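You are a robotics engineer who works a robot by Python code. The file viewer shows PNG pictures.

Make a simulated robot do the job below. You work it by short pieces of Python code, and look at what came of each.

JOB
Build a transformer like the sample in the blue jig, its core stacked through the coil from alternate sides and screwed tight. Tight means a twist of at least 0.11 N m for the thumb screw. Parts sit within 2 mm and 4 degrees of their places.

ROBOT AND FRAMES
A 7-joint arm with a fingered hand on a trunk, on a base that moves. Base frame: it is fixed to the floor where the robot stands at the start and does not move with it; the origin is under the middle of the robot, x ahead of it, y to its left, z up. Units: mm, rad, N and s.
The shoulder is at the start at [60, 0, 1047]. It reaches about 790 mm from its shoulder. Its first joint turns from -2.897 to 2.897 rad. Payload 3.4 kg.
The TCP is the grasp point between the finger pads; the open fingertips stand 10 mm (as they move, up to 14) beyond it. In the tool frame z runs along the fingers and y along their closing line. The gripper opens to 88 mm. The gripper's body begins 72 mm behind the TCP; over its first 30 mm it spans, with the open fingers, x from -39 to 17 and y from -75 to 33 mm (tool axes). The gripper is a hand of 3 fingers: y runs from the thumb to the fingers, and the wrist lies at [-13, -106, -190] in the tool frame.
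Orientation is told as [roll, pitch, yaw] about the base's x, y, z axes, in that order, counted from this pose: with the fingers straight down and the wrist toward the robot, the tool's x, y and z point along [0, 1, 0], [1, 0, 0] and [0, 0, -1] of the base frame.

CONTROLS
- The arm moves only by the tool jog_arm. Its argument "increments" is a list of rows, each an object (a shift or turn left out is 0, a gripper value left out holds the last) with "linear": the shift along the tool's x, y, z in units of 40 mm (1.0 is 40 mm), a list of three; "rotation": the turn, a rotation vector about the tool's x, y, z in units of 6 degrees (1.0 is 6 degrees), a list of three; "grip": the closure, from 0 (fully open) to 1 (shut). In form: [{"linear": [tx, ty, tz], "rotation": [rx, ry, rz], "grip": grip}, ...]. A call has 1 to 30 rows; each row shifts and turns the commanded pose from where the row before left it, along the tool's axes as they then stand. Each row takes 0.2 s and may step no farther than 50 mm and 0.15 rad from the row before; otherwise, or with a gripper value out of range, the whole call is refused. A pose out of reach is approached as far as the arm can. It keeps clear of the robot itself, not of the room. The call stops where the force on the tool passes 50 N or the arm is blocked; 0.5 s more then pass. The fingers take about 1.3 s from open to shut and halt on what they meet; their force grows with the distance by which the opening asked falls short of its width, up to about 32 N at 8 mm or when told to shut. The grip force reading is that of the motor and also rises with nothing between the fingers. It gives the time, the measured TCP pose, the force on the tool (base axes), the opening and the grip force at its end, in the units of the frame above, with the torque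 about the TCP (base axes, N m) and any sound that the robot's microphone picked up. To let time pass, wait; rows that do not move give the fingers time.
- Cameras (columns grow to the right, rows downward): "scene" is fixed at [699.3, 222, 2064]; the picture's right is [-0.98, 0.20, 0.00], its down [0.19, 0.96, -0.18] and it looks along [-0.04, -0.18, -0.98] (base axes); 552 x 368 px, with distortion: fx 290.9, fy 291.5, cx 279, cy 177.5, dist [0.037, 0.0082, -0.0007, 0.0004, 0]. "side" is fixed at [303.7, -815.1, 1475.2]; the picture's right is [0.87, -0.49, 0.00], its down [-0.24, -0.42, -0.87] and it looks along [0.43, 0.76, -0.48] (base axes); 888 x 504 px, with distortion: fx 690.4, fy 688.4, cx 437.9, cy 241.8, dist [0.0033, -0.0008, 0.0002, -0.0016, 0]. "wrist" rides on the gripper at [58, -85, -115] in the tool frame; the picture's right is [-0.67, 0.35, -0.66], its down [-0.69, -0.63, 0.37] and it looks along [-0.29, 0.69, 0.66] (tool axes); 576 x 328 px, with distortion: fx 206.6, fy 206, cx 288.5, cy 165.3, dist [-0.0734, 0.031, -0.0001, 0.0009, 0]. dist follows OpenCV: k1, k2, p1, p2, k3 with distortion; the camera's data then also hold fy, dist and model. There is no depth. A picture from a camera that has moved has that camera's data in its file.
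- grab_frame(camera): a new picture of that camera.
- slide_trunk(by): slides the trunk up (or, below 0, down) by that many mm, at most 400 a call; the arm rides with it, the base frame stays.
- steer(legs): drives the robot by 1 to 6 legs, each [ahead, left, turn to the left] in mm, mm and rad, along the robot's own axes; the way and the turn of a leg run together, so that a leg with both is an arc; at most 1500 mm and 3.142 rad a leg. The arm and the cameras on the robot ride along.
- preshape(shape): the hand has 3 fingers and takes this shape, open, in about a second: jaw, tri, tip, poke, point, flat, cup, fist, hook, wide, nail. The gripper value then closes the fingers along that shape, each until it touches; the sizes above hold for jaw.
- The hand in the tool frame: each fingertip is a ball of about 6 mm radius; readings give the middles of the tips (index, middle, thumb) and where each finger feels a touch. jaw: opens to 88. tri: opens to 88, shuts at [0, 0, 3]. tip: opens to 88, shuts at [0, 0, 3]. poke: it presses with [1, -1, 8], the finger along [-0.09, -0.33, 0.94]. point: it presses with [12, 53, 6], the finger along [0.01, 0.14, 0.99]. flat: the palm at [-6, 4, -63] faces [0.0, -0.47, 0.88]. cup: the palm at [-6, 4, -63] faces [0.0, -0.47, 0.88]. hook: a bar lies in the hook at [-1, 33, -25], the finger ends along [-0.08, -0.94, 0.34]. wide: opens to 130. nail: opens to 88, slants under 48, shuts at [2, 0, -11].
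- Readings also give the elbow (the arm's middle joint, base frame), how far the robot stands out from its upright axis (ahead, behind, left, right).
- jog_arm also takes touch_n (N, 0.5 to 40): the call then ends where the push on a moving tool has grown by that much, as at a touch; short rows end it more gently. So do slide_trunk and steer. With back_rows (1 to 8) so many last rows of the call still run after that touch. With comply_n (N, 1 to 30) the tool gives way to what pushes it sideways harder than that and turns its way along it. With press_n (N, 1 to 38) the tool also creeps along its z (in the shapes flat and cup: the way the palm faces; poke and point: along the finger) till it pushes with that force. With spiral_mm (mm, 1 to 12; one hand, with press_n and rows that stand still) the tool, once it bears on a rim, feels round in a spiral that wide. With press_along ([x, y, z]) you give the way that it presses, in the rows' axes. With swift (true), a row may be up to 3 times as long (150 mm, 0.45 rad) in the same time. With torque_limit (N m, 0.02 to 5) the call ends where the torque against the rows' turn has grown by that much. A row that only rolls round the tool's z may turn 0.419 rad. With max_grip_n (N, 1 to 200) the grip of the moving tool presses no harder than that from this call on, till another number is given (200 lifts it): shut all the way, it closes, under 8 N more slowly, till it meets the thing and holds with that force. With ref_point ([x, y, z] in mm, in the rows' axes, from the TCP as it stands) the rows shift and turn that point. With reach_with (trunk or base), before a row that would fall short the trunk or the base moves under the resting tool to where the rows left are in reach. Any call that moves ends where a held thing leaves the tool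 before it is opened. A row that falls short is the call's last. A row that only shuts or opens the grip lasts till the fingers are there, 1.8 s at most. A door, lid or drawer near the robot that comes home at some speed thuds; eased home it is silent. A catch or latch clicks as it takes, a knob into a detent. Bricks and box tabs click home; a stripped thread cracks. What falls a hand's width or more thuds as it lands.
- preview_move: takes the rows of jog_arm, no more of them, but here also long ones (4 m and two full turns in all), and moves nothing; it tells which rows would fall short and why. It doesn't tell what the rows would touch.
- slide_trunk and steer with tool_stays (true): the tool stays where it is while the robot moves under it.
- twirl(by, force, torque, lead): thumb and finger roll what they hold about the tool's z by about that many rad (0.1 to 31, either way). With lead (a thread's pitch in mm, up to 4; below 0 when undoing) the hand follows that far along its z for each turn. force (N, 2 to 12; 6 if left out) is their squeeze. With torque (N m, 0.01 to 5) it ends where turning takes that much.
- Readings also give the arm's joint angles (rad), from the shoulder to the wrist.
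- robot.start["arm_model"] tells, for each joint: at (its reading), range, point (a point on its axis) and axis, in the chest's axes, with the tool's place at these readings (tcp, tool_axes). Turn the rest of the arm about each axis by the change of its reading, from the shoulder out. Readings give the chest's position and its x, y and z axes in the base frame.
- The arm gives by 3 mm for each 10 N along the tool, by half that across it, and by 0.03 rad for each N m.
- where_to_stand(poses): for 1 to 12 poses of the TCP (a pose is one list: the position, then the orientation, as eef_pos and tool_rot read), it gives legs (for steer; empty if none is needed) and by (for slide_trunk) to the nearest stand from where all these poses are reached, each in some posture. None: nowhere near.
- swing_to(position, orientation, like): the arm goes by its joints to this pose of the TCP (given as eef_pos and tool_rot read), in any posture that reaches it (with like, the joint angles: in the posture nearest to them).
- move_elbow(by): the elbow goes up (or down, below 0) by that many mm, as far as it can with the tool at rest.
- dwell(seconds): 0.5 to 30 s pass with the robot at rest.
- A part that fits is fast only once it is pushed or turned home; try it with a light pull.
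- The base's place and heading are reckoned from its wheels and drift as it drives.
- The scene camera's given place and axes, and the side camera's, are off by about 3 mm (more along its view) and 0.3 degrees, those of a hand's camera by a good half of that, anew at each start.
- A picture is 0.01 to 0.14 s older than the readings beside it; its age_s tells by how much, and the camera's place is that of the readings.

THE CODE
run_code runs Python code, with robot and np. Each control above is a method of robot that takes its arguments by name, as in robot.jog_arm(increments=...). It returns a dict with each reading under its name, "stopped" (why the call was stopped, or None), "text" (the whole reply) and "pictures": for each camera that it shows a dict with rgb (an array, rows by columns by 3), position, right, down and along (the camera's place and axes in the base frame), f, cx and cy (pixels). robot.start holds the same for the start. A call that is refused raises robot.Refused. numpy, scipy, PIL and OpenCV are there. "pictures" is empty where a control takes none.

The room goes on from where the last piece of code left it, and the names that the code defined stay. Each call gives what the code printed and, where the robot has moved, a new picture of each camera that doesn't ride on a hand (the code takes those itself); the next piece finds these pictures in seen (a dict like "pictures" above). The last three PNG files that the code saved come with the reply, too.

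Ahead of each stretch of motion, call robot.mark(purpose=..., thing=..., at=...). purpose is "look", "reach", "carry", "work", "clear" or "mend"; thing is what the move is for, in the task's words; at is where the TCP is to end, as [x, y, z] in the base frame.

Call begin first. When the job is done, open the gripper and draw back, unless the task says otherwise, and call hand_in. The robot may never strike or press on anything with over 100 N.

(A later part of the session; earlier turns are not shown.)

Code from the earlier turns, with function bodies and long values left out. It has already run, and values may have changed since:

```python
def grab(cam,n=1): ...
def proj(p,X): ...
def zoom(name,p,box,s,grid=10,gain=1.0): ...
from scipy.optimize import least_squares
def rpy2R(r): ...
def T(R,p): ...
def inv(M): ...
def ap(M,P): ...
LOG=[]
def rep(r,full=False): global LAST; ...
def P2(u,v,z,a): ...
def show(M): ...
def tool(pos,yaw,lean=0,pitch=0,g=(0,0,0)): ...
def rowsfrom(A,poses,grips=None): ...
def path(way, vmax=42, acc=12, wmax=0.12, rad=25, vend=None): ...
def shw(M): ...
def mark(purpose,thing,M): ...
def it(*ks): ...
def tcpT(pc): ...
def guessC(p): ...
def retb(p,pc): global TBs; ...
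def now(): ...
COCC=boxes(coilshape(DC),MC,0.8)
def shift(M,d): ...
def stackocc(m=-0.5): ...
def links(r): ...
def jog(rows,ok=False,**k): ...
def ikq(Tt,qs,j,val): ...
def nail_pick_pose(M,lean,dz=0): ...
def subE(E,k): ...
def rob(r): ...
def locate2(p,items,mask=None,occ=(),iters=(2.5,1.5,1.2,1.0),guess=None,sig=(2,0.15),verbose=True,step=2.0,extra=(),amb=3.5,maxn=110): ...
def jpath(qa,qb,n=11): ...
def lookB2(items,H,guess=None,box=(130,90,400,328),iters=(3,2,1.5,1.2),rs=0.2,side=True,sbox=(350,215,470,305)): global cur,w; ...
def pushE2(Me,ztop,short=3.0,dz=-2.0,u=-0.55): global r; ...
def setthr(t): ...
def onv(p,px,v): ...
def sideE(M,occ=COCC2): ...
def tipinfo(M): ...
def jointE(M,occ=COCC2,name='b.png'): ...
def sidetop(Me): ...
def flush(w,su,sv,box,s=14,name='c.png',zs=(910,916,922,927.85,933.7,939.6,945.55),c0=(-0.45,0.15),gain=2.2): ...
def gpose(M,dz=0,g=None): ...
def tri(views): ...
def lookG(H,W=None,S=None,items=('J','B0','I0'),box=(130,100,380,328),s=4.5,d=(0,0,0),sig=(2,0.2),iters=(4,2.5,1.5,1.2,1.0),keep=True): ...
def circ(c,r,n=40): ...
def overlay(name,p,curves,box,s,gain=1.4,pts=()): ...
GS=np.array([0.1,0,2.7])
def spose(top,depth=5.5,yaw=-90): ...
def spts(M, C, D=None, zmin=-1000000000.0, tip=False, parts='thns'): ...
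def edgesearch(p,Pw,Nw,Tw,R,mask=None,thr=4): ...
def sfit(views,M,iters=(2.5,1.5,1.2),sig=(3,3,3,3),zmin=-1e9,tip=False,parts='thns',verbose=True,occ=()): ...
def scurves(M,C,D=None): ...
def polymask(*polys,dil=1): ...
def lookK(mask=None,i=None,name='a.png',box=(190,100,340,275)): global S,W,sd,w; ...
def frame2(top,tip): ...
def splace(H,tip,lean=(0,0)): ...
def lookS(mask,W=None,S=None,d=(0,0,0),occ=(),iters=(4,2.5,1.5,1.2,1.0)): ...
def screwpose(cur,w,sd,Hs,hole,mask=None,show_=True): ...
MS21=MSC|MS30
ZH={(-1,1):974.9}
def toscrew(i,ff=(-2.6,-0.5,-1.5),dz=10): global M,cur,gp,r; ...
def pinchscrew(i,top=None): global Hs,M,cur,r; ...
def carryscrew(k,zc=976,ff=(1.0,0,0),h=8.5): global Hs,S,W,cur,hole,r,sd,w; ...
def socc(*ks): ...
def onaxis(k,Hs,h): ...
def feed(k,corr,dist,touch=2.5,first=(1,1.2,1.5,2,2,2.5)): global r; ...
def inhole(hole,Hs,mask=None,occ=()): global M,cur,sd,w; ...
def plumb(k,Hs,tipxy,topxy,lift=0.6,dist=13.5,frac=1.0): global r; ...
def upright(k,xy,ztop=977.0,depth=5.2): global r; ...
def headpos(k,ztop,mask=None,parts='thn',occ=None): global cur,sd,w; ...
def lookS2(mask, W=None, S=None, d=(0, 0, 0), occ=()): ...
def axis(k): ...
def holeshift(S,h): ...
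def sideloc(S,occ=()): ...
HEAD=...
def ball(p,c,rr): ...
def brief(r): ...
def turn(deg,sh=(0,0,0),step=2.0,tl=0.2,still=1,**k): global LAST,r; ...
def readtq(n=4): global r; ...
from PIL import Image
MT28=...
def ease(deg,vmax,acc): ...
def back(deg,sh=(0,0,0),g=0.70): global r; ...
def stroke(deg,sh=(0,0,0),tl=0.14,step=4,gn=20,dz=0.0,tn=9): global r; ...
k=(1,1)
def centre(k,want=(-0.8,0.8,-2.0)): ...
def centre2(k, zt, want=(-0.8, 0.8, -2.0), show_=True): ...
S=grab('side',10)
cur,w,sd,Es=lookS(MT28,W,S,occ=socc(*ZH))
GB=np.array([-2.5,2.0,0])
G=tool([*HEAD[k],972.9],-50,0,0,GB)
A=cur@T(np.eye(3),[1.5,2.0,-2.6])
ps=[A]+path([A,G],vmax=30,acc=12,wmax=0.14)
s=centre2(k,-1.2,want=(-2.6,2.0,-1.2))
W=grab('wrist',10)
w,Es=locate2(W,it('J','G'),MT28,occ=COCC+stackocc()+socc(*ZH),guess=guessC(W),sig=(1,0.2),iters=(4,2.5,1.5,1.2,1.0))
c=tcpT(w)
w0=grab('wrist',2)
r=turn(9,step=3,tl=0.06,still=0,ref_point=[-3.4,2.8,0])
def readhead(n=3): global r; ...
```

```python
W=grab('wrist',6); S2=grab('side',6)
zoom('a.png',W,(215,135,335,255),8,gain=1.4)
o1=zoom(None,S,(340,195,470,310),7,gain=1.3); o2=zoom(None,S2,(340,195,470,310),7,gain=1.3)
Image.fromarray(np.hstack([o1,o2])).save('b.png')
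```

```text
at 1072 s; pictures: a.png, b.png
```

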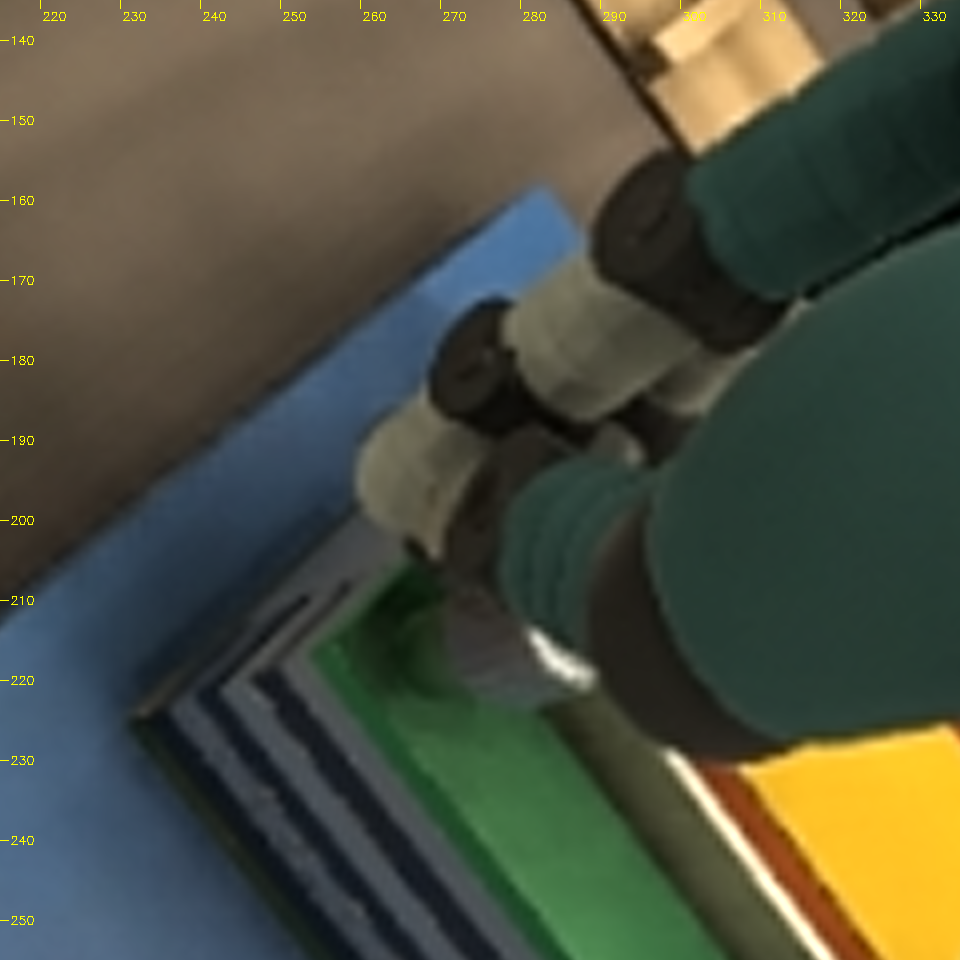

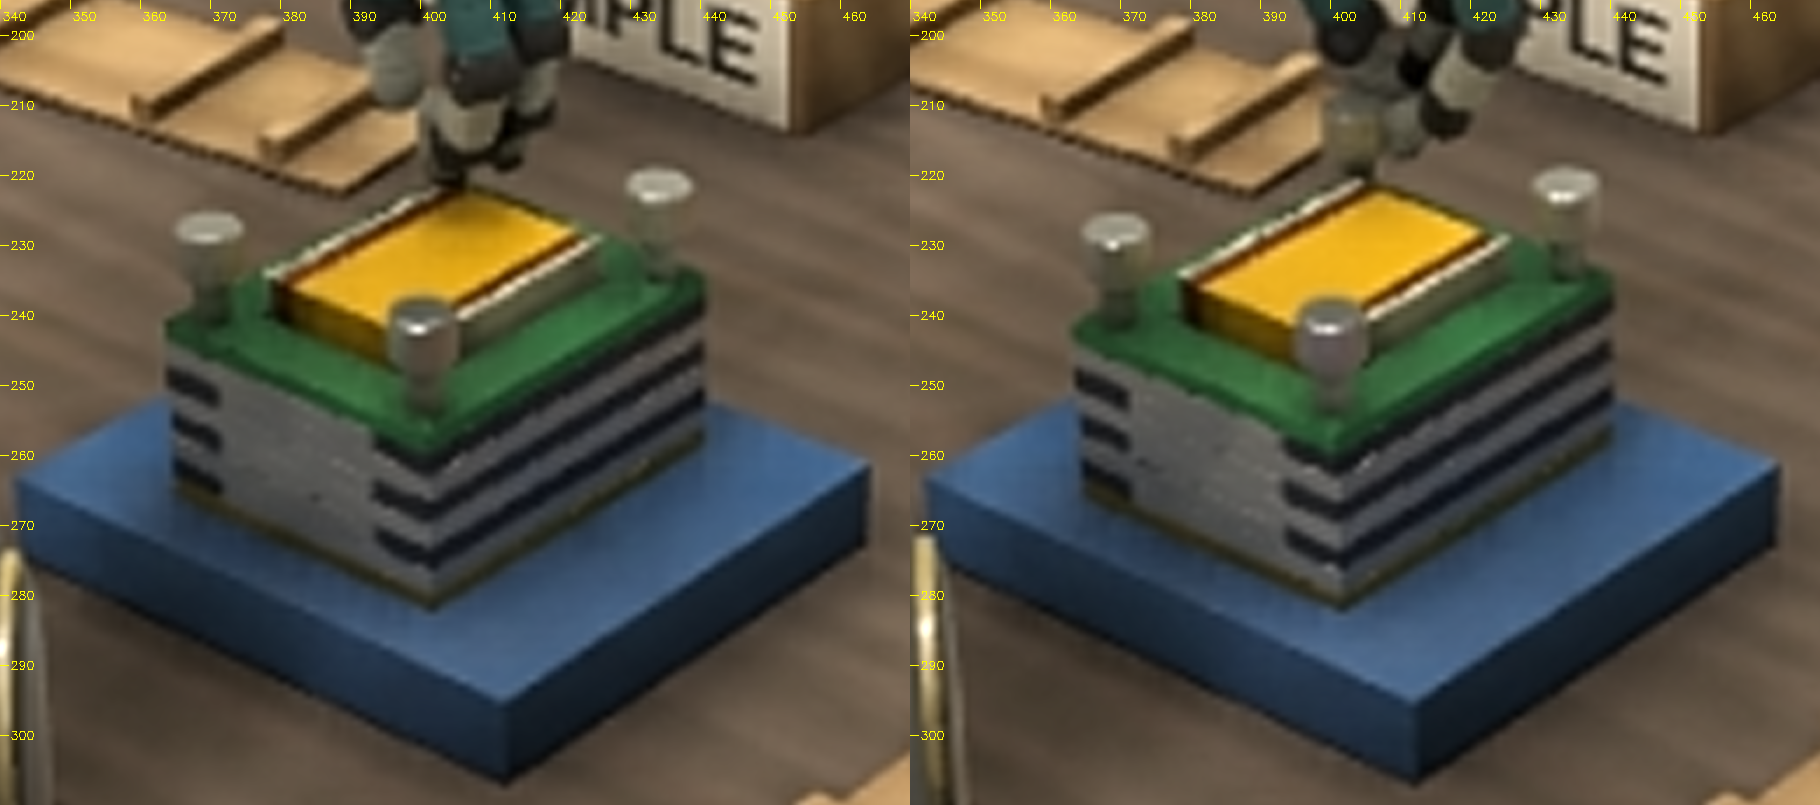

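```python
mark('mend','thumb screw',tool([*HEAD[k],988],-55))
r=jog([{'grip':0.66}]); print(r['fingertips'])
W=grab('wrist',10)
w,Es=locate2(W,it('J','G'),MT28,occ=COCC+stackocc()+socc(*ZH),guess=guessC(W),sig=(1,0.2),iters=(4,2.5,1.5,1.2,1.0)); c=tcpT(w); print(shw(c),shw(now()),'head in tool',ap(inv(c),np.r_[HEAD[k],973.8]))
overlay('a.png',w,scurves(P2(*HEAD[k],973.8,0),w['position']),(215,135,335,255),8)
```

```text
t 1074.3 pos [759.2, 104.9, 969.9] rot [0.012, 0.0, -0.956] F [0.3, 0.8, 0.7] M [-0.01, 0.0, 0.02] w 29.0 gf 0.1 stop None
   mean force [1.71, 0.41, -0.12]
   joints allow a turn about the tool's z of [1.396, -1.396]
[[7.4, 21.6, 3.1], [-7.9, 21.9, 3.5], [-0.5, -22.7, 3.4]]
locate2 [(115, 0.1), (47, 0.16)] bias [-0.04  0.  ] dpos [0.95 0.04 0.63] drot [ 0.02 -0.09  0.06]
[ 50.14  31.5  972.22   0.67   0.08 -76.41] [ 48.9   31.46 971.68   0.58   0.09 -76.47] head in tool [-9.67 -2.66 -1.69]
at 1074 s; pictures: scene, side, a.png
```

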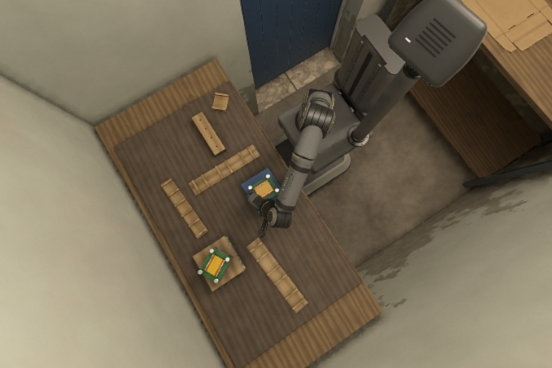

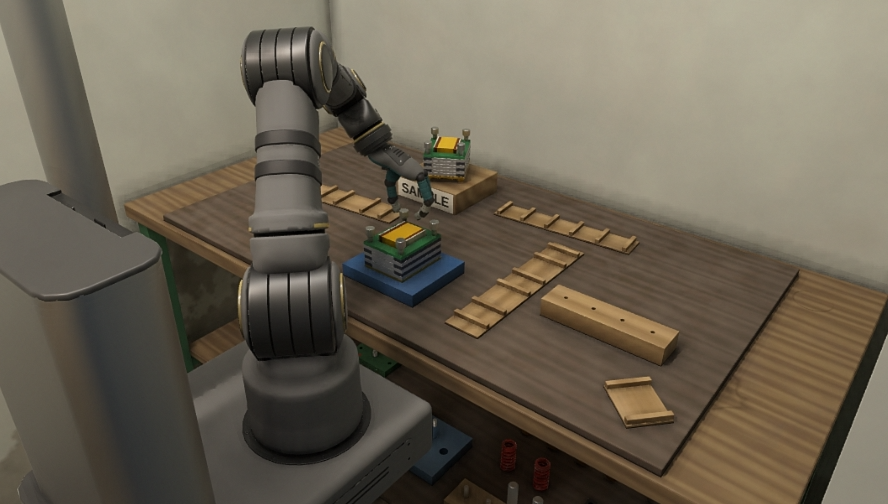

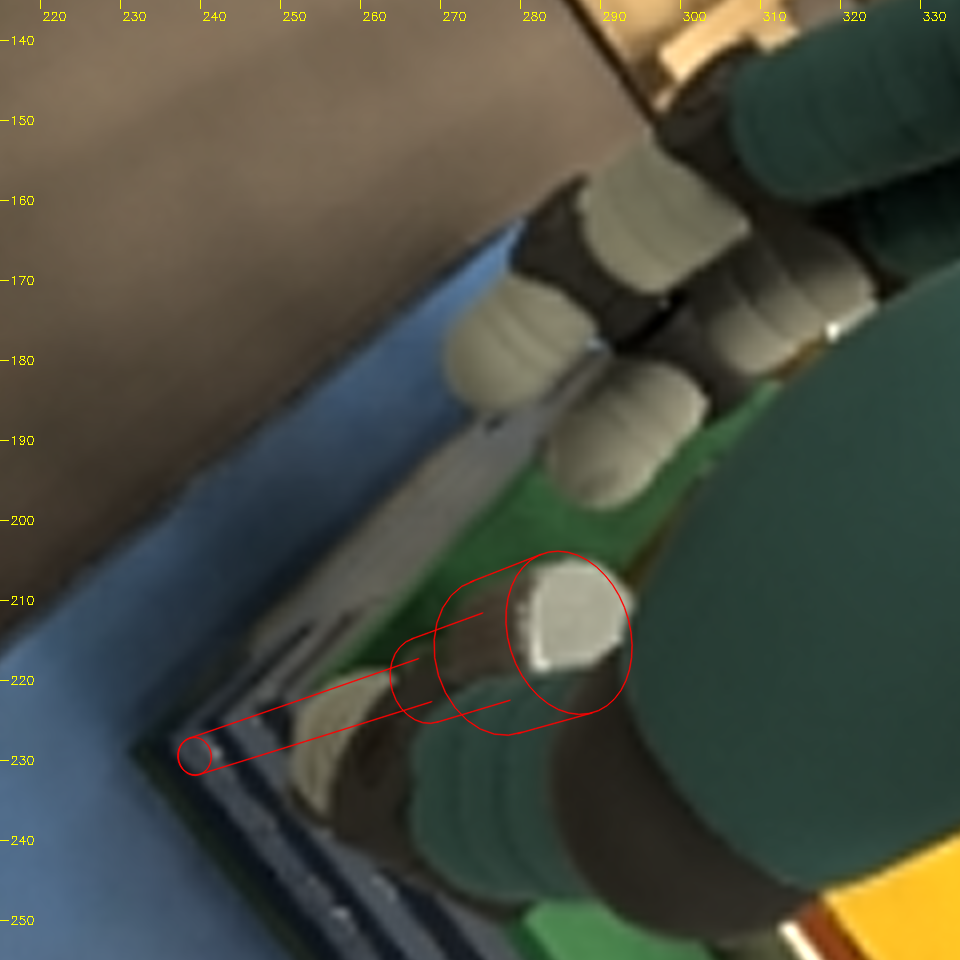

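```python
cur=retb(W,w)
H=tool([*HEAD[k],988],-55)
ps=path([cur,shift(cur,[-1,0,8]),H],vmax=14,acc=6,wmax=0.12,rad=6)
r=jog(rowsfrom(cur,ps))
r=robot.preshape(shape='tip'); rep(r); print(r['fingertips'])
W=grab('wrist',10); zoom('a.png',W,(180,90,400,310),5,gain=1.4); print(shw(now()))
```

```text
t 1076.1 pos [740.9, 100.3, 987.3] rot [-0.005, 0.001, -0.582] F [-1.1, -0.2, 0.4] M [-0.01, 0.0, 0.02] w 29.1 gf 0.0 stop None
   joints allow a turn about the tool's z of [1.745, -1.047]
t 1077.0 pos [741.2, 100.2, 987.2] rot [-0.005, 0.003, -0.581] F [1.0, 0.5, -0.5] M [-0.03, 0.0, 0.02] w 79.6 gf 0.0 stop None
[[0.8, 47.0, 3.1], [-7.4, -4.3, -35.8], [-0.1, -49.0, 0.9]]
[ 32.47  34.51 988.78  -0.45   0.21 -55.04]
at 1079 s; pictures: scene, side, a.png
```

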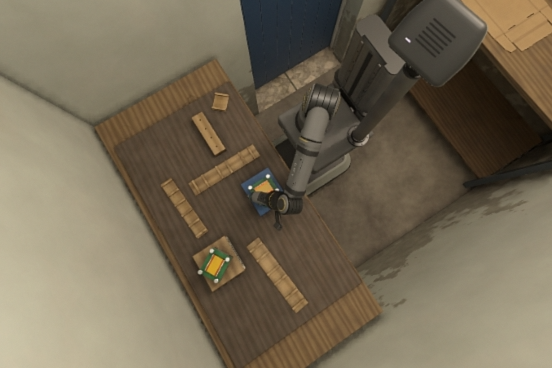

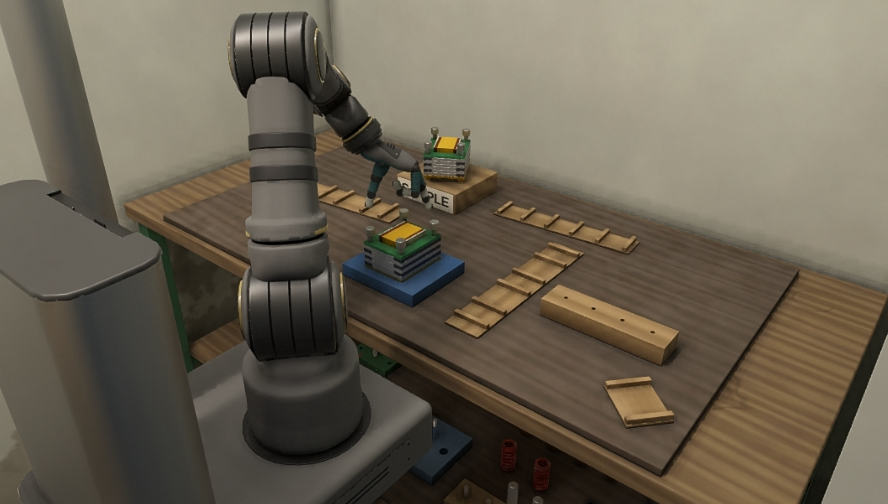

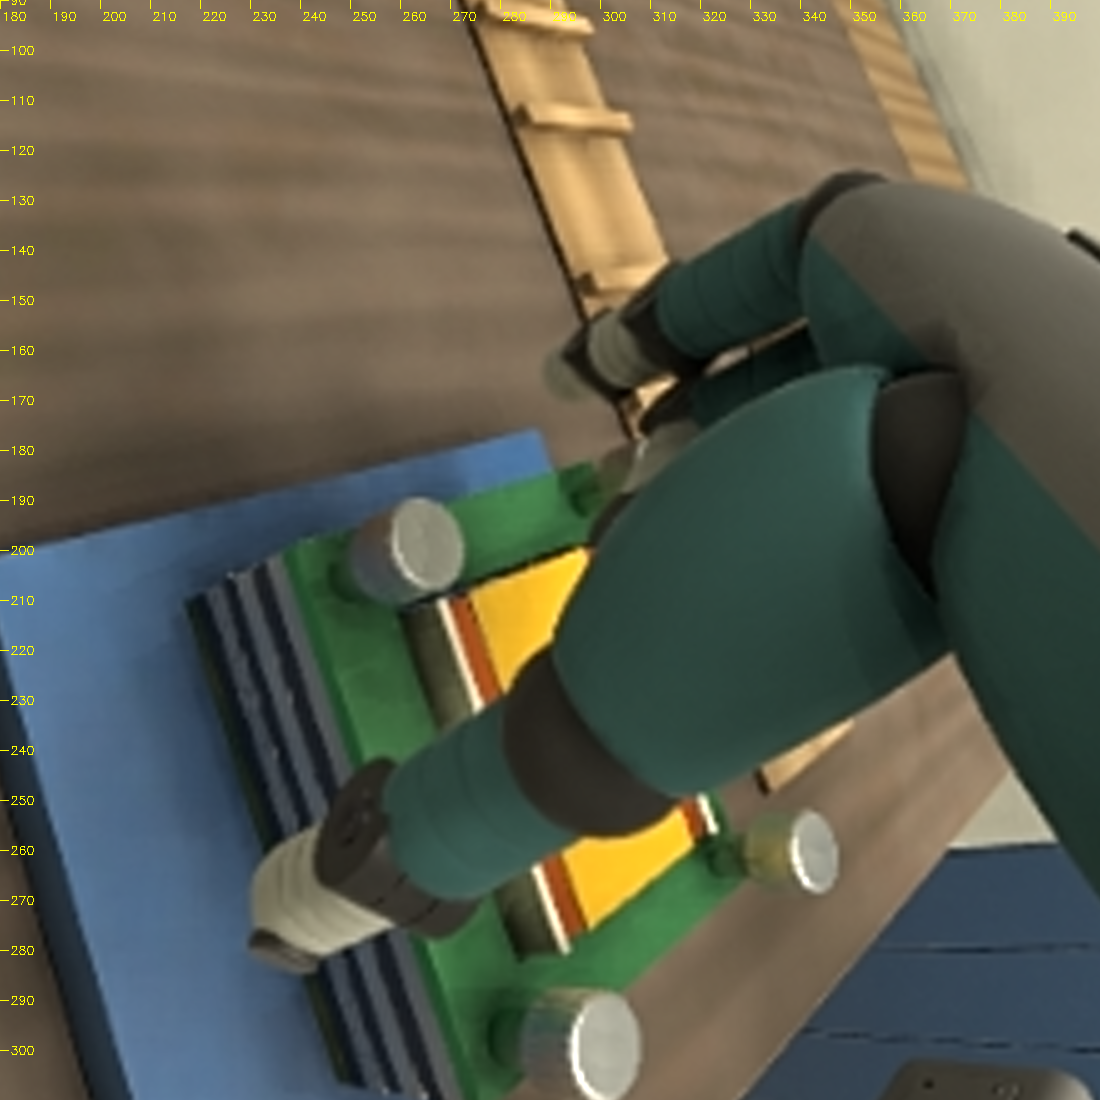

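```python
MP88=polymask([(287,160),(300,145),(345,120),(576,120),(576,328),(385,250),(370,222),(310,258),(285,258),(270,280),(240,286),(228,280),(230,262),(250,240),(280,228),(290,216),(297,190),(306,172),(292,172)],dil=1)
S=grab('side',10)
cur,w,sd,Es=lookS(MP88,W,S,occ=socc(*ZH))
for kk in [(-1,1),(-1,-1),(1,1)]:
    M,E2=sfit([(w,MP88,1),(sd,None,0.8)],P2(*HEAD[kk],ZH[kk],0),parts='th',iters=(2.5,1.5,1.2),sig=(1,1,2,0.5),zmin=952,occ=COCC); print(kk,'head',show(M),'in tool',ap(inv(cur),M[:3,3]))
overlay('a.png',w,scurves(M,w['position']),(225,165,305,235),13,pts=E2[0]['m']); print(GS)
```

```text
locate2 [(139, 0.09), (49, 0.13)] bias [-0.01  0.  ] dpos [ 0.04 -0.66  0.42] drot [ 0.13  0.01 -0.01]
tcp [ 32.48  34.11 988.87  -0.38   0.32 -55.04]
 sfit {'h': (10, -0.0), 't': (19, -0.04)} sfit {'h': (8, -0.24), 't': (17, -0.29)} sd [0.16 0.23 0.27 0.49 0.48]
(-1, 1) head [-41.01  31.57 974.52  -0.07  -0.06   0.  ] in tool [-61.58 -39.94  14.99]
 sfit {'h': (2, -0.68), 't': (19, -0.11)} sfit {'h': (13, -0.11), 't': (18, -0.07)} sd [0.16 0.22 0.19 0.5  0.57]
(-1, -1) head [-41.3  -32.97 975.4   -0.09   0.26  -0.  ] in tool [-98.8   12.78  14.06]
 sfit {'h': (14, 0.05), 't': (19, 0.08)} sfit {'h': (8, 0.38), 't': (19, -0.45)} sd [0.07 0.23 0.28 0.49 0.5 ]
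(1, 1) head [ 39.34  32.17 974.89   0.05   0.2    0.  ] in tool [ 4.6   5.6  13.92]
[0.1 0.  2.7]
at 1082 s; pictures: a.png
```

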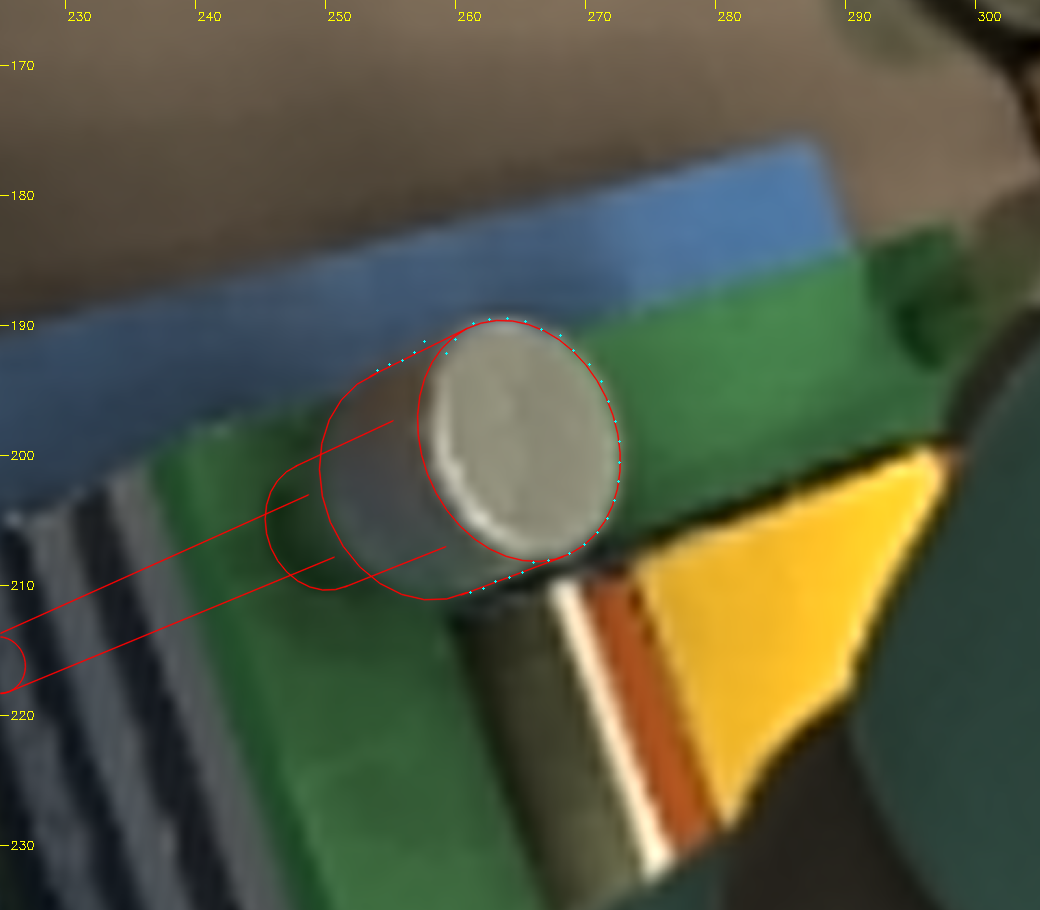

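```python
c=now(); print(shw(c),shw(cur))
assert np.linalg.norm(c[:3,3]-cur[:3,3])<1.5 and k==(1,1)
G=cur@T(np.eye(3),[3.8,5.7,16.0]); A=cur@T(np.eye(3),[3.4,5.1,5.0])
ps=path([cur,A,G],vmax=5,acc=2.5,rad=3); print(len(ps))
mark('reach','thumb screw',G)
r=jog(rowsfrom(cur,ps,[0.73]*len(ps))+[{}],touch_n=4); print(r['fingertips'],shw(now()))
W=grab('wrist',10); S=grab('side',10)
cur,w,sd,Es=lookS(MS21,W,S,occ=socc(*ZH))
M,E2=sfit([(w,MS21,1)],P2(*HEAD[k],974.0,0),parts='th',iters=(2.5,1.5,1.2),sig=(1.5,1.5,0.3,0.3),zmin=952,occ=COCC); print('head',show(M),'in tool',ap(inv(cur),M[:3,3]))
overlay('a.png',w,scurves(M,w['position']),(235,175,315,245),13,pts=E2[0]['m'])
zoom('b.png',S,(378,185,430,237),18,gain=1.4)
```

```text
[ 32.48  34.12 988.97  -0.45   0.21 -55.04] [ 32.48  34.11 988.87  -0.38   0.32 -55.04]
6
t 1085.8 pos [748.4, 100.5, 970.6] rot [-0.006, 0.002, -0.584] F [-0.7, 0.5, 0.6] M [0.03, -0.01, -0.04] w 19.5 gf 0.1 stop None
   joints allow a turn about the tool's z of [1.745, -1.047]
[[-0.2, 18.5, 3.9], [-6.7, -2.5, -40.0], [-0.5, -17.9, 3.2]] [ 38.11  30.73 972.77  -0.44   0.13 -54.89]
locate2 [(103, 0.08), (44, 0.15)] bias [-0.04  0.  ] dpos [0.25 1.08 0.92] drot [-0.09  0.01 -0.12]
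tcp [ 38.13  31.61 973.87  -0.5    0.06 -55.01]
 sfit {'h': (5, 0.35), 't': (10, 0.18)} sd [0.19 0.39 0.3  0.3  0.3 ]
head [ 39.18  30.9  974.05   0.01  -0.     0.  ] in tool [ 0.45  1.18 -0.19]
at 1086 s; pictures: scene, side, a.png, b.png
```

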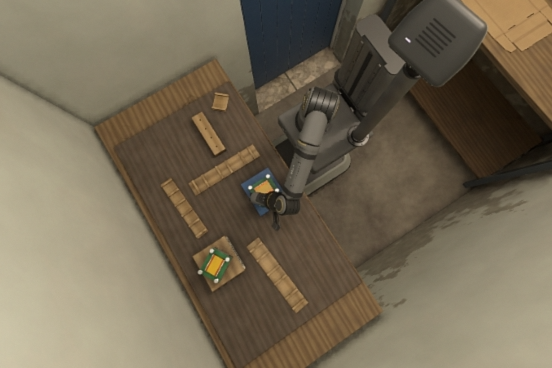

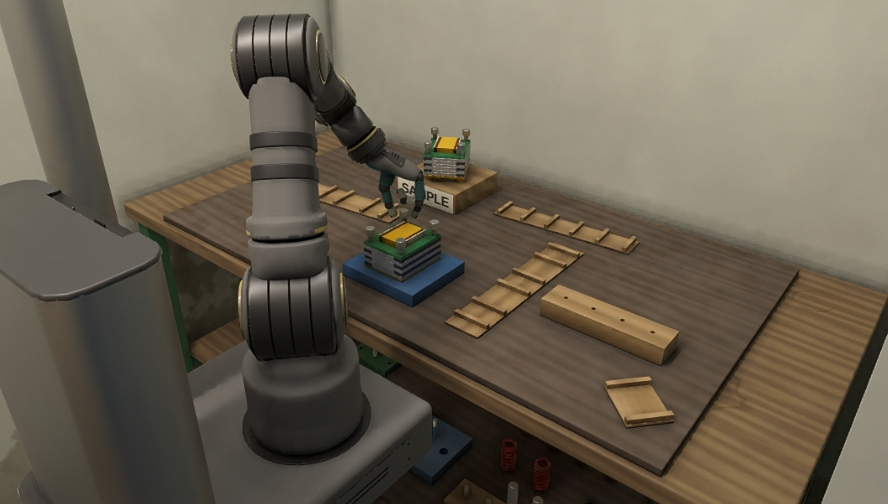

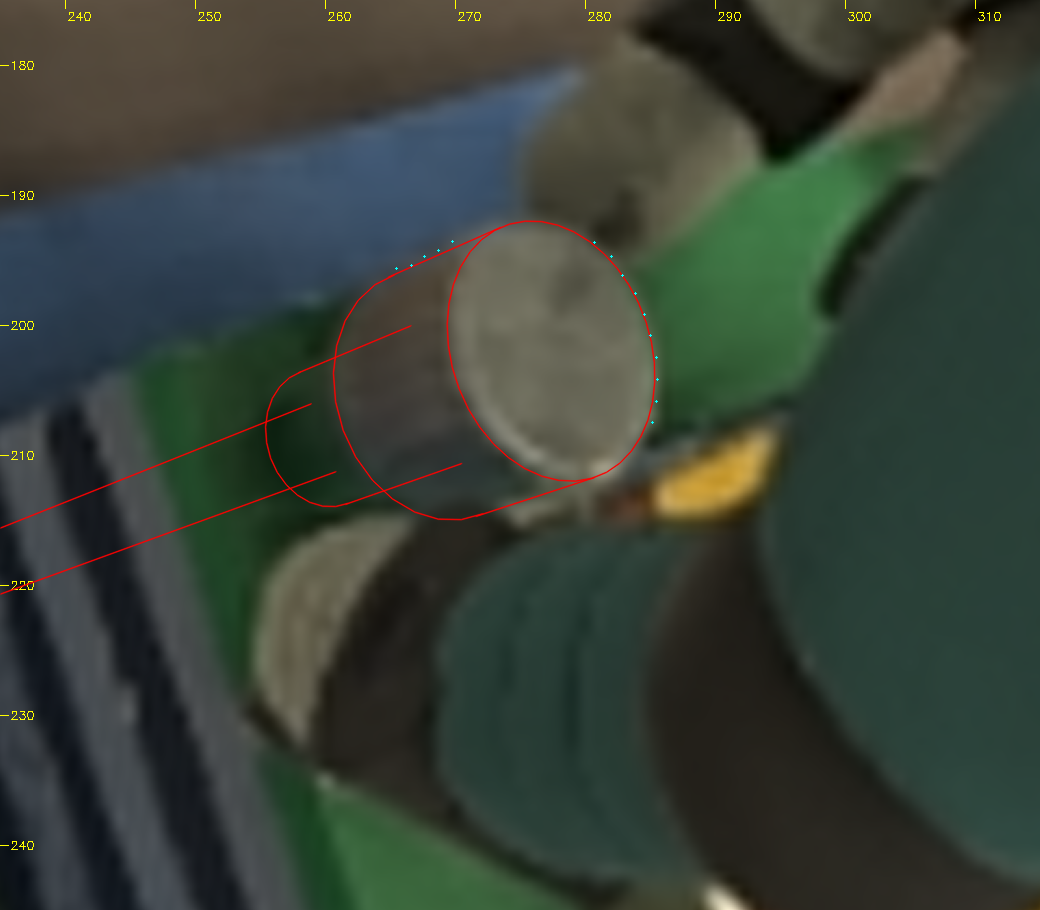

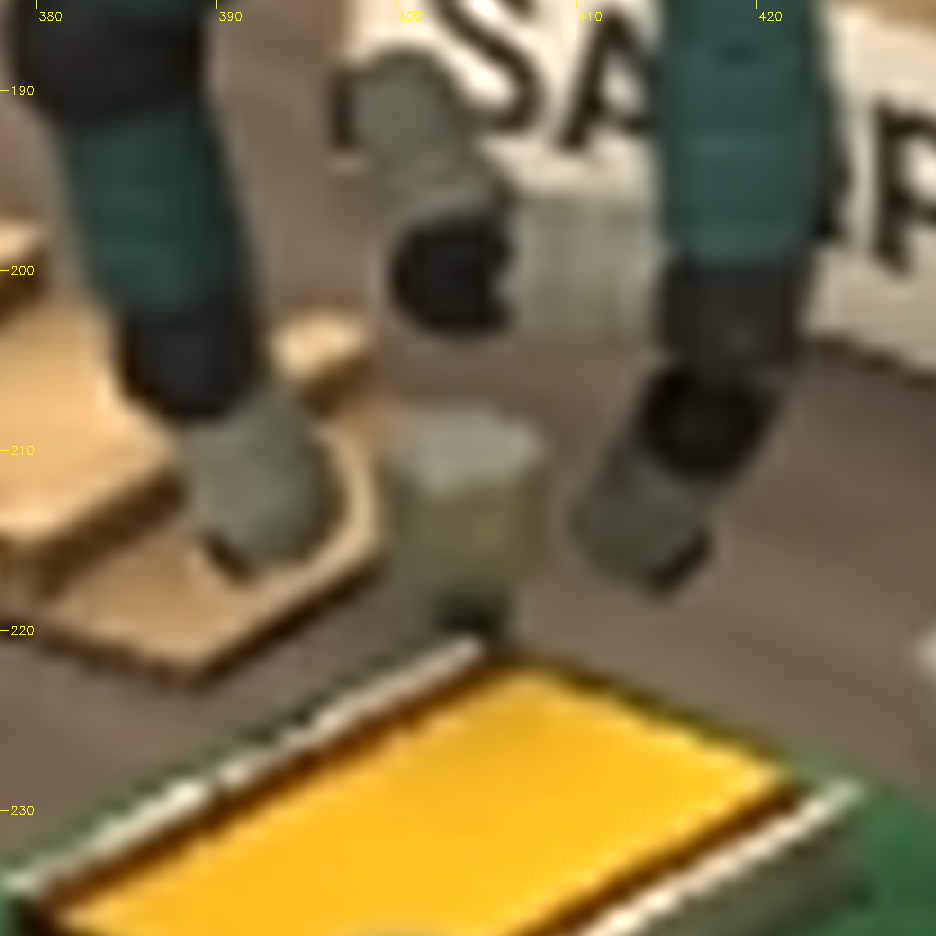

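```python
def headtq(r):
    Rt=rpy2R(np.array(r['tool_rot'])); F=Rt.T@np.array(r['ft_force']); Mt=Rt.T@np.array(r['wrist_torque'])
    P=np.array([t[:2] for t in (r.get('touch') or []) if t is not None]); c=P.mean(0) if len(P)==2 else np.zeros(2)
    m=-(Mt[2]-(c[0]*F[1]-c[1]*F[0])/1000); print('   M tcp',round(-Mt[2],3),'M head',round(m,3),'head',c.round(1),'F',F.round(1),'touches',len(P)); return m
def tight(sh,deg=36,tl=0.15,step=4,ref=(0.3,0.4,0)):
    global r
    n=int(round(deg/step)); rows=([{'linear':[float(x)/40 for x in sh],'grip':0.78}] if np.any(sh) else [])+[{'grip':1.0}]+[{'rotation':[0,0,deg/n/6]}]*n
    r=robot.jog_arm(increments=rows,max_grip_n=200,torque_limit=tl,ref_point=list(ref)); brief(r); st=r['stopped']; m=[headtq(r)]
    r=robot.jog_arm(increments=[{}]); brief(r); m.append(headtq(r))
    r=robot.jog_arm(increments=[{'grip':0.72}]); brief(r)
    return st,m
mark('work','thumb screw',cur)
print(tight((0,0.5,0.8))); print(shw(now()))
w0=grab('wrist',4); zoom('a.png',w0,(220,140,340,260),8,gain=1.4)
```

```text
t 1089.2 yaw -69.1 pos [750.2, 100.1, 969.3] Ftool [5.4 1.1 0.4] M [-0.05, -0.09, 0.1] gf 31.9 tips [2.9, 7.5, 2.2] [-7.2, -9.4, 0.8] touch [[1.7, 6.2, 4.1], None, [-5.0, -7.5, 1.3]] None None
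   M tcp 0.1 M head 0.101 head [-1.6 -0.6] F [5.4 1.1 0.4] touches 2
t 1089.5 yaw -69.1 pos [750.2, 100.1, 969.3] Ftool [5.2 1.3 0.2] M [-0.01, -0.04, 0.09] gf 32.4 tips [2.9, 7.5, 2.2] [-7.2, -9.4, 0.8] touch [[1.1, 7.4, 2.4], None, [-5.3, -6.7, 1.4]] None None
   M tcp 0.09 M head 0.085 head [-2.1  0.4] F [5.2 1.3 0.2] touches 2
t 1092.0 yaw -69.1 pos [749.2, 101.6, 969.5] Ftool [ 0.3 -0.2  0.6] M [0.01, -0.02, -0.01] gf 0.1 tips [-0.2, 18.9, 3.8] [-1.3, -18.6, 2.7] touch None None None
(None, [np.float64(0.10131333352635027), np.float64(0.08518635079583502)])
[ 40.52  32.44 971.94  -0.16  -0.24 -90.88]
at 1092 s; pictures: scene, side, a.png
```

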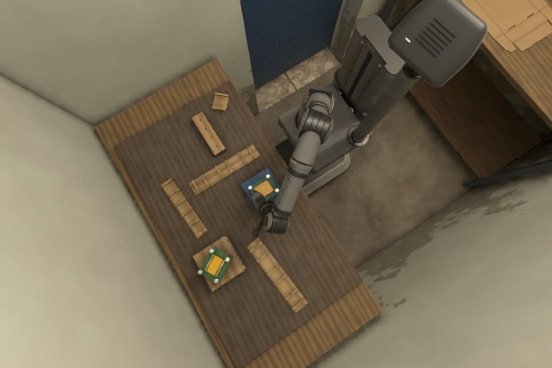

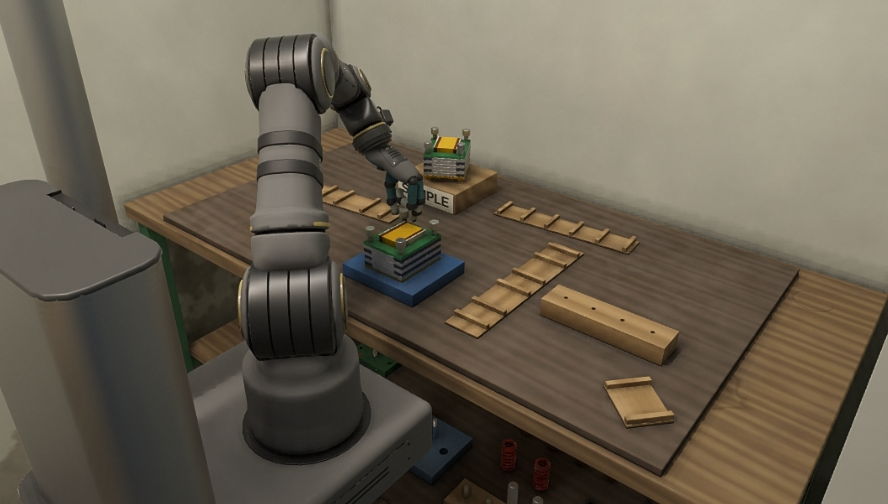

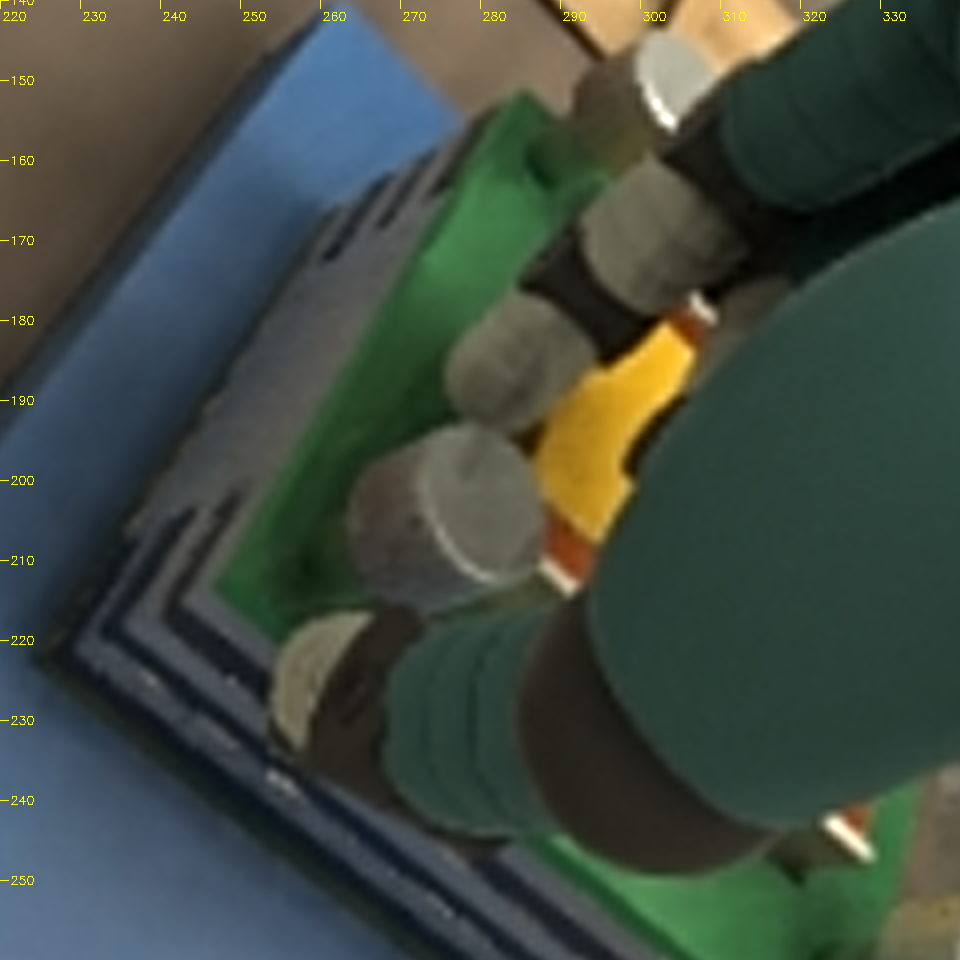

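```python
for L in LOG:
    if abs(L.get('time_s',0)-814.1)<0.2 or abs(L.get('time_s',0)-882.1)<0.2 or abs(L.get('time_s',0)-723.8)<0.2: print(L['text'][:1500]); print('-----')
```

```text
time_s: 723.8
eef_pos: [698.5, 13.0, 970.7]
tool_rot: [-0.01, -0.004, -1.189]
ft_force: [0.0, -0.8, 0.5]
mean force: [0.17, -0.27, 0.04]
wrist_torque: [-0.02, 0.03, 0.03]
gripper_width: 16.6
finger_force: 0.1
shape: tip
fingertips: [[6.1, 14.0, 3.5], [-7.0, -2.6, -41.2], [-5.3, -14.8, 3.1]]
joint angles: [-0.213, 0.199, 0.478, 1.984, -0.569, 1.473, 2.47]
elbow: [525.8, -143.2, 1305.2]
trunk travel left (down, up): [-528.0, 62.0]
robot x, y, heading: [412.8, -219.2, 0.378]
stands out: [431.0, 270.0, 281.0, 281.0]
chest position: [411.3, -220.8, 1054.5]
chest axes: [[0.93, 0.3677, 0.0002], [-0.3677, 0.93, -0.0004], [-0.0003, 0.0003, 1.0]]
fingers rolled: 12.514
strokes: 18
-----
time_s: 814.1
eef_pos: [773.5, 41.7, 969.9]
tool_rot: [0.01, -0.001, -1.901]
ft_force: [-0.9, 0.2, -1.1]
mean force: [0.45, -0.39, 0.08]
wrist_torque: [0.03, 0.01, -0.02]
gripper_width: 18.9
finger_force: 0.1
shape: tip
fingertips: [[0.3, 15.2, 3.1], [-7.0, -1.4, -41.5], [-1.7, -14.6, 2.2]]
joint angles: [-0.267, 0.62, 0.243, 1.365, -0.367, 1.787, 2.827]
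elbow: [606.3, -86.4, 1246.3]
trunk travel left (down, up): [-528.0, 62.0]
robot x, y, heading: [412.8, -219.2, 0.378]
stands out: [563.0, 270.0, 281.0, 281.0]
chest position: [411.5, -220.7, 1054.3]
chest axes: [[0.93, 0.3677, 0.0], [-0.3677, 0.93, -0.0004], [-0.0002, 0.0004, 1.0]]
fingers rolled: 18.762
strokes: 28
stopped: the twist at the wrist rose to the torque asked for
-----
time_s: 882.1
eef_pos: [769.7, 38.9, 970.9]
tool_rot: [0.004, 0.003, -0.898]
ft_force: [-0.3, 0.3, 1.1]
mean force: [-0.46, -2.2, -0.28]
wrist_torque: [0.0, 0.0, -0.02]
gripper_width: 37.0
finger_force: 0.0
shape: tip
fingertips: [[0.2, 24.2, 2.2], [-6.8, -3.9, -40.8], [-0.3, -24.9, 2.8]]
joint angles: [-0.56, 0.278, 0.003, 1.852, -0.651, 1.272, 2.119]
elbow: [527.2, -114.0, 1293.3]
trunk travel left (down, up): [-528.0, 62.0]
robot x, y, heading: [412.8, -219.2, 0.378]
stands out: [474.0, 270.0, 281.0, 281.0]
chest position: [411.4, -220.8, 1054.3]
chest axes: [[0.93, 0.3677, 0.0002], [-0.3677, 0.93, -0.0004], [-0.0003, 0.0003, 1.0]]
fingers rolled: 3.997
strokes: 7
-----
at 1092 s; pictures: none, as the robot has not moved
```

```python
def meas(k,mask=MS21):
    global cur,w,sd,W,S
    W=grab('wrist',10); S=grab('side',6)
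    cur,w,sd,Es=lookS(mask,W,S,occ=socc(*ZH))
    M,E2=sfit([(w,mask,1)],P2(*HEAD[k],ZH[k],0),parts='th',iters=(2.5,1.5,1.2),sig=(1.5,1.5,0.3,0.3),zmin=952,occ=COCC); h=ap(inv(cur),M[:3,3]); print('head',show(M),'in tool',h)
    overlay('a.png',w,scurves(M,w['position']),(235,175,315,245),13,pts=E2[0]['m'])
    a=proj(sd,M[:3,3])[0]; overlay('b.png',sd,scurves(M,sd['position']),(int(a[0])-25,int(a[1])-22,int(a[0])+25,int(a[1])+28),18)
    return h
print(shw(now())); h=meas(k)
```

```text
[ 40.52  32.44 971.94  -0.16  -0.24 -90.88]
locate2 [(168, 0.07), (25, 0.28)] bias [0.05 0.  ] dpos [-1.11 -1.48 -1.84] drot [ 0.02 -0.01  0.08]
tcp [ 39.54  30.93 970.06  -0.15  -0.22 -90.8 ]
 sfit {'h': (4, 0.08), 't': (10, 0.08)} sd [0.19 0.35 0.3  0.3  0.3 ]
head [ 39.37  31.58 973.83  -0.     0.    -0.  ] in tool [-0.19 -0.63 -3.78]
at 1092 s; pictures: a.png, b.png
```

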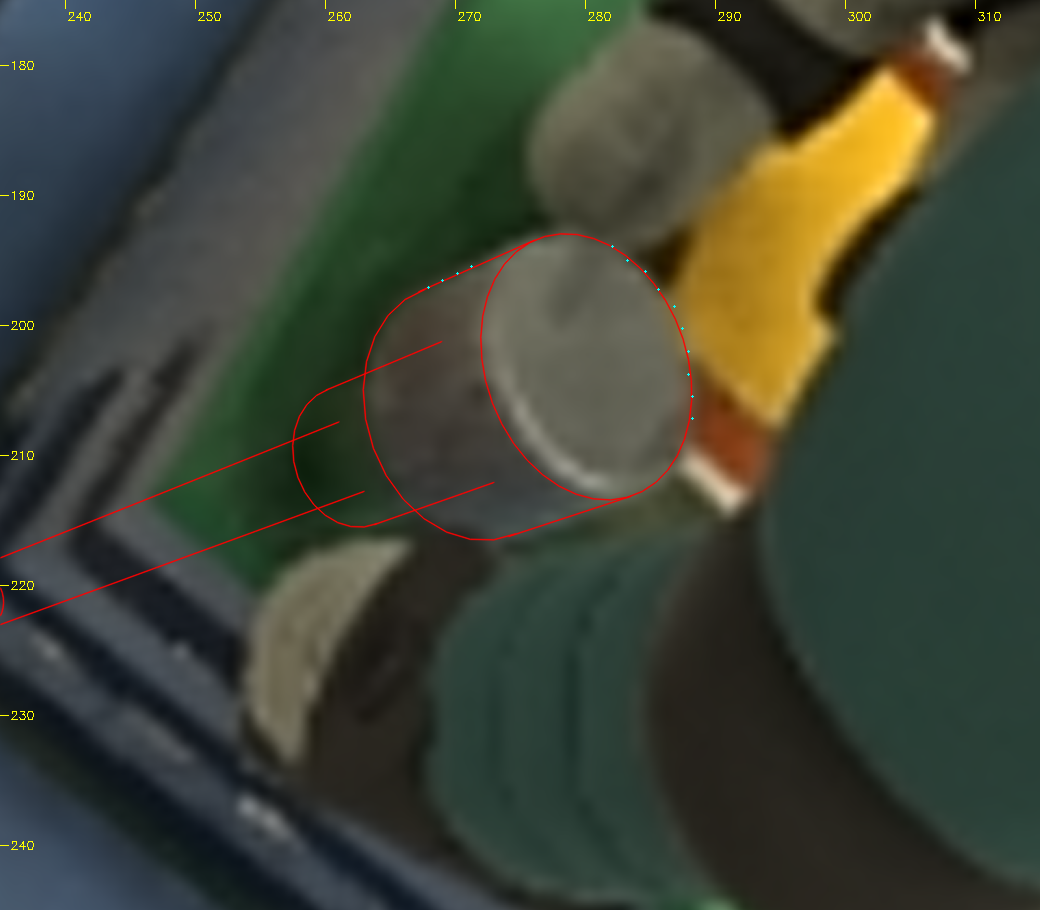

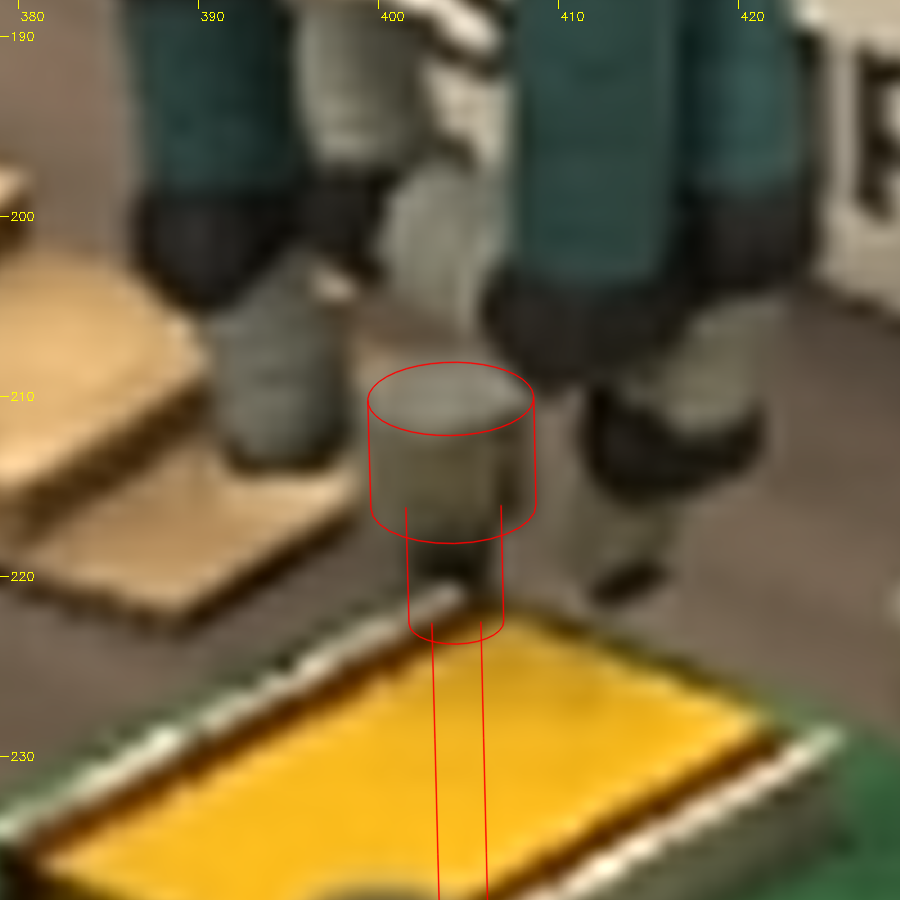

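```python
def steps(sh,gn=22,nst=6,deg=7,goal=0.15,fmax=13,ref=(1.0,0.3,0),dx=0.0):
    global r
    rows=([{'linear':[float(x)/40 for x in sh],'grip':0.78}] if np.any(sh) else [])+[{'grip':1.0}]
    r=robot.jog_arm(increments=rows,max_grip_n=gn); brief(r); headtq(r); ms=[]
    for i in range(nst):
        r=robot.jog_arm(increments=[{'rotation':[0,0,deg/12],'linear':[dx/80,0,0]}]*2,ref_point=list(ref)); LOG.append({a:b for a,b in r.items() if a!='pictures'}); brief(r); ms.append(headtq(r))
        F=np.linalg.norm(r['ft_force'][:2])
        if ms[-1]>=goal or F>fmax or r['fingertips'][2][0]<-6.5 or r['stopped']: break
    r=robot.jog_arm(increments=[{}]); brief(r); ms.append(headtq(r))
    return np.round(ms,3)
ms=steps((-1.5,-0.9,-2.4)); print(ms)
r=robot.jog_arm(increments=[{'grip':0.74}]); brief(r); print(shw(now()))
```

```text
t 1093.3 yaw -69.1 pos [745.1, 101.8, 972.3] Ftool [-1.1 -0.4  0.9] M [-0.01, -0.03, -0.02] gf 22.0 tips [0.0, 11.5, 3.0] [-0.4, -10.1, 1.4] touch [[1.2, 8.2, 2.9], None, [1.0, -5.9, 2.1]] None None
   M tcp -0.02 M head -0.019 head [1.1 1.1] F [-1.1 -0.4  0.9] touches 2
t 1094.1 yaw -76.2 pos [747.7, 101.5, 973.2] Ftool [-1.3 -0.6  0.5] M [-0.05, -0.04, 0.03] gf 22.9 tips [1.5, 10.7, 3.1] [-1.1, -9.2, 0.6] touch [[0.8, 7.7, 3.1], None, [0.0, -6.4, 1.4]] None None
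   M tcp 0.029 M head 0.03 head [0.4 0.6] F [-1.3 -0.6  0.5] touches 2
t 1094.8 yaw -83.2 pos [748.1, 101.7, 973.1] Ftool [ 1.6  1.9 -0.8] M [-0.01, 0.02, 0.04] gf 22.5 tips [1.5, 10.7, 3.1] [-2.8, -9.2, 1.2] touch [[0.6, 8.0, 1.7], None, [-1.4, -5.7, 0.9]] None None
   M tcp 0.04 M head 0.038 head [-0.4  1.2] F [ 1.6  1.9 -0.8] touches 2
t 1095.8 yaw -90.2 pos [745.9, 102.3, 972.3] Ftool [-2.8  1.6 -0.7] M [0.0, -0.04, 0.1] gf 20.8 tips [-0.1, 11.6, 3.0] [-2.1, -9.3, 1.0] touch [[0.7, 8.5, 3.1], None, [-0.1, -5.6, 0.8]] None None
   M tcp 0.1 M head 0.104 head [0.3 1.5] F [-2.8  1.6 -0.7] touches 2
t 1096.7 yaw -97.2 pos [745.9, 102.3, 972.3] Ftool [-2.6  1.  -0.1] M [-0.04, -0.02, 0.07] gf 22.4 tips [0.7, 10.3, 2.6] [-3.2, -9.0, 1.0] touch [[0.9, 7.9, 1.8], None, [0.0, -6.3, 0.8]] None None
   M tcp 0.069 M head 0.072 head [0.4 0.8] F [-2.6  1.  -0.1] touches 2
t 1097.6 yaw -104.1 pos [744.3, 102.5, 971.8] Ftool [-8.   1.1  0.4] M [-0.02, -0.02, 0.07] gf 22.2 tips [0.7, 10.3, 2.6] [-2.3, -8.2, 1.2] touch [[2.4, 7.2, 1.8], None, [0.0, -4.8, 0.4]] None None
   M tcp 0.07 M head 0.081 head [1.2 1.2] F [-8.   1.1  0.4] touches 2
t 1098.4 yaw -111.2 pos [743.0, 104.0, 971.2] Ftool [-11.2  -0.3   1. ] M [-0.02, 0.04, 0.07] gf 22.5 tips [1.3, 7.7, 1.5] [0.2, -7.1, 1.2] touch [[3.1, 5.1, 3.0], None, [3.4, -4.7, 0.7]] None None
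   M tcp 0.07 M head 0.071 head [3.2 0.2] F [-11.2  -0.3   1. ] touches 2
t 1098.7 yaw -111.2 pos [743.0, 104.0, 971.2] Ftool [-11.4  -0.2   0.5] M [-0.01, 0.02, 0.07] gf 22.6 tips [1.3, 7.7, 1.5] [0.2, -7.1, 1.2] touch [[3.0, 6.1, 2.1], None, [2.8, -5.3, 1.8]] None None
   M tcp 0.07 M head 0.074 head [2.9 0.4] F [-11.4  -0.2   0.5] touches 2
[0.03 0.04 0.1  0.07 0.08 0.07 0.07]
t 1100.8 yaw -111.4 pos [743.5, 104.7, 972.1] Ftool [ 0.1  1.  -0.2] M [-0.04, -0.03, 0.04] gf 0.2 tips [0.4, 17.7, 2.4] [-0.3, -17.8, 2.3] touch None None None
[  35.32   34.83  971.99   -0.64   -0.47 -133.13]
at 1101 s; pictures: scene, side
```

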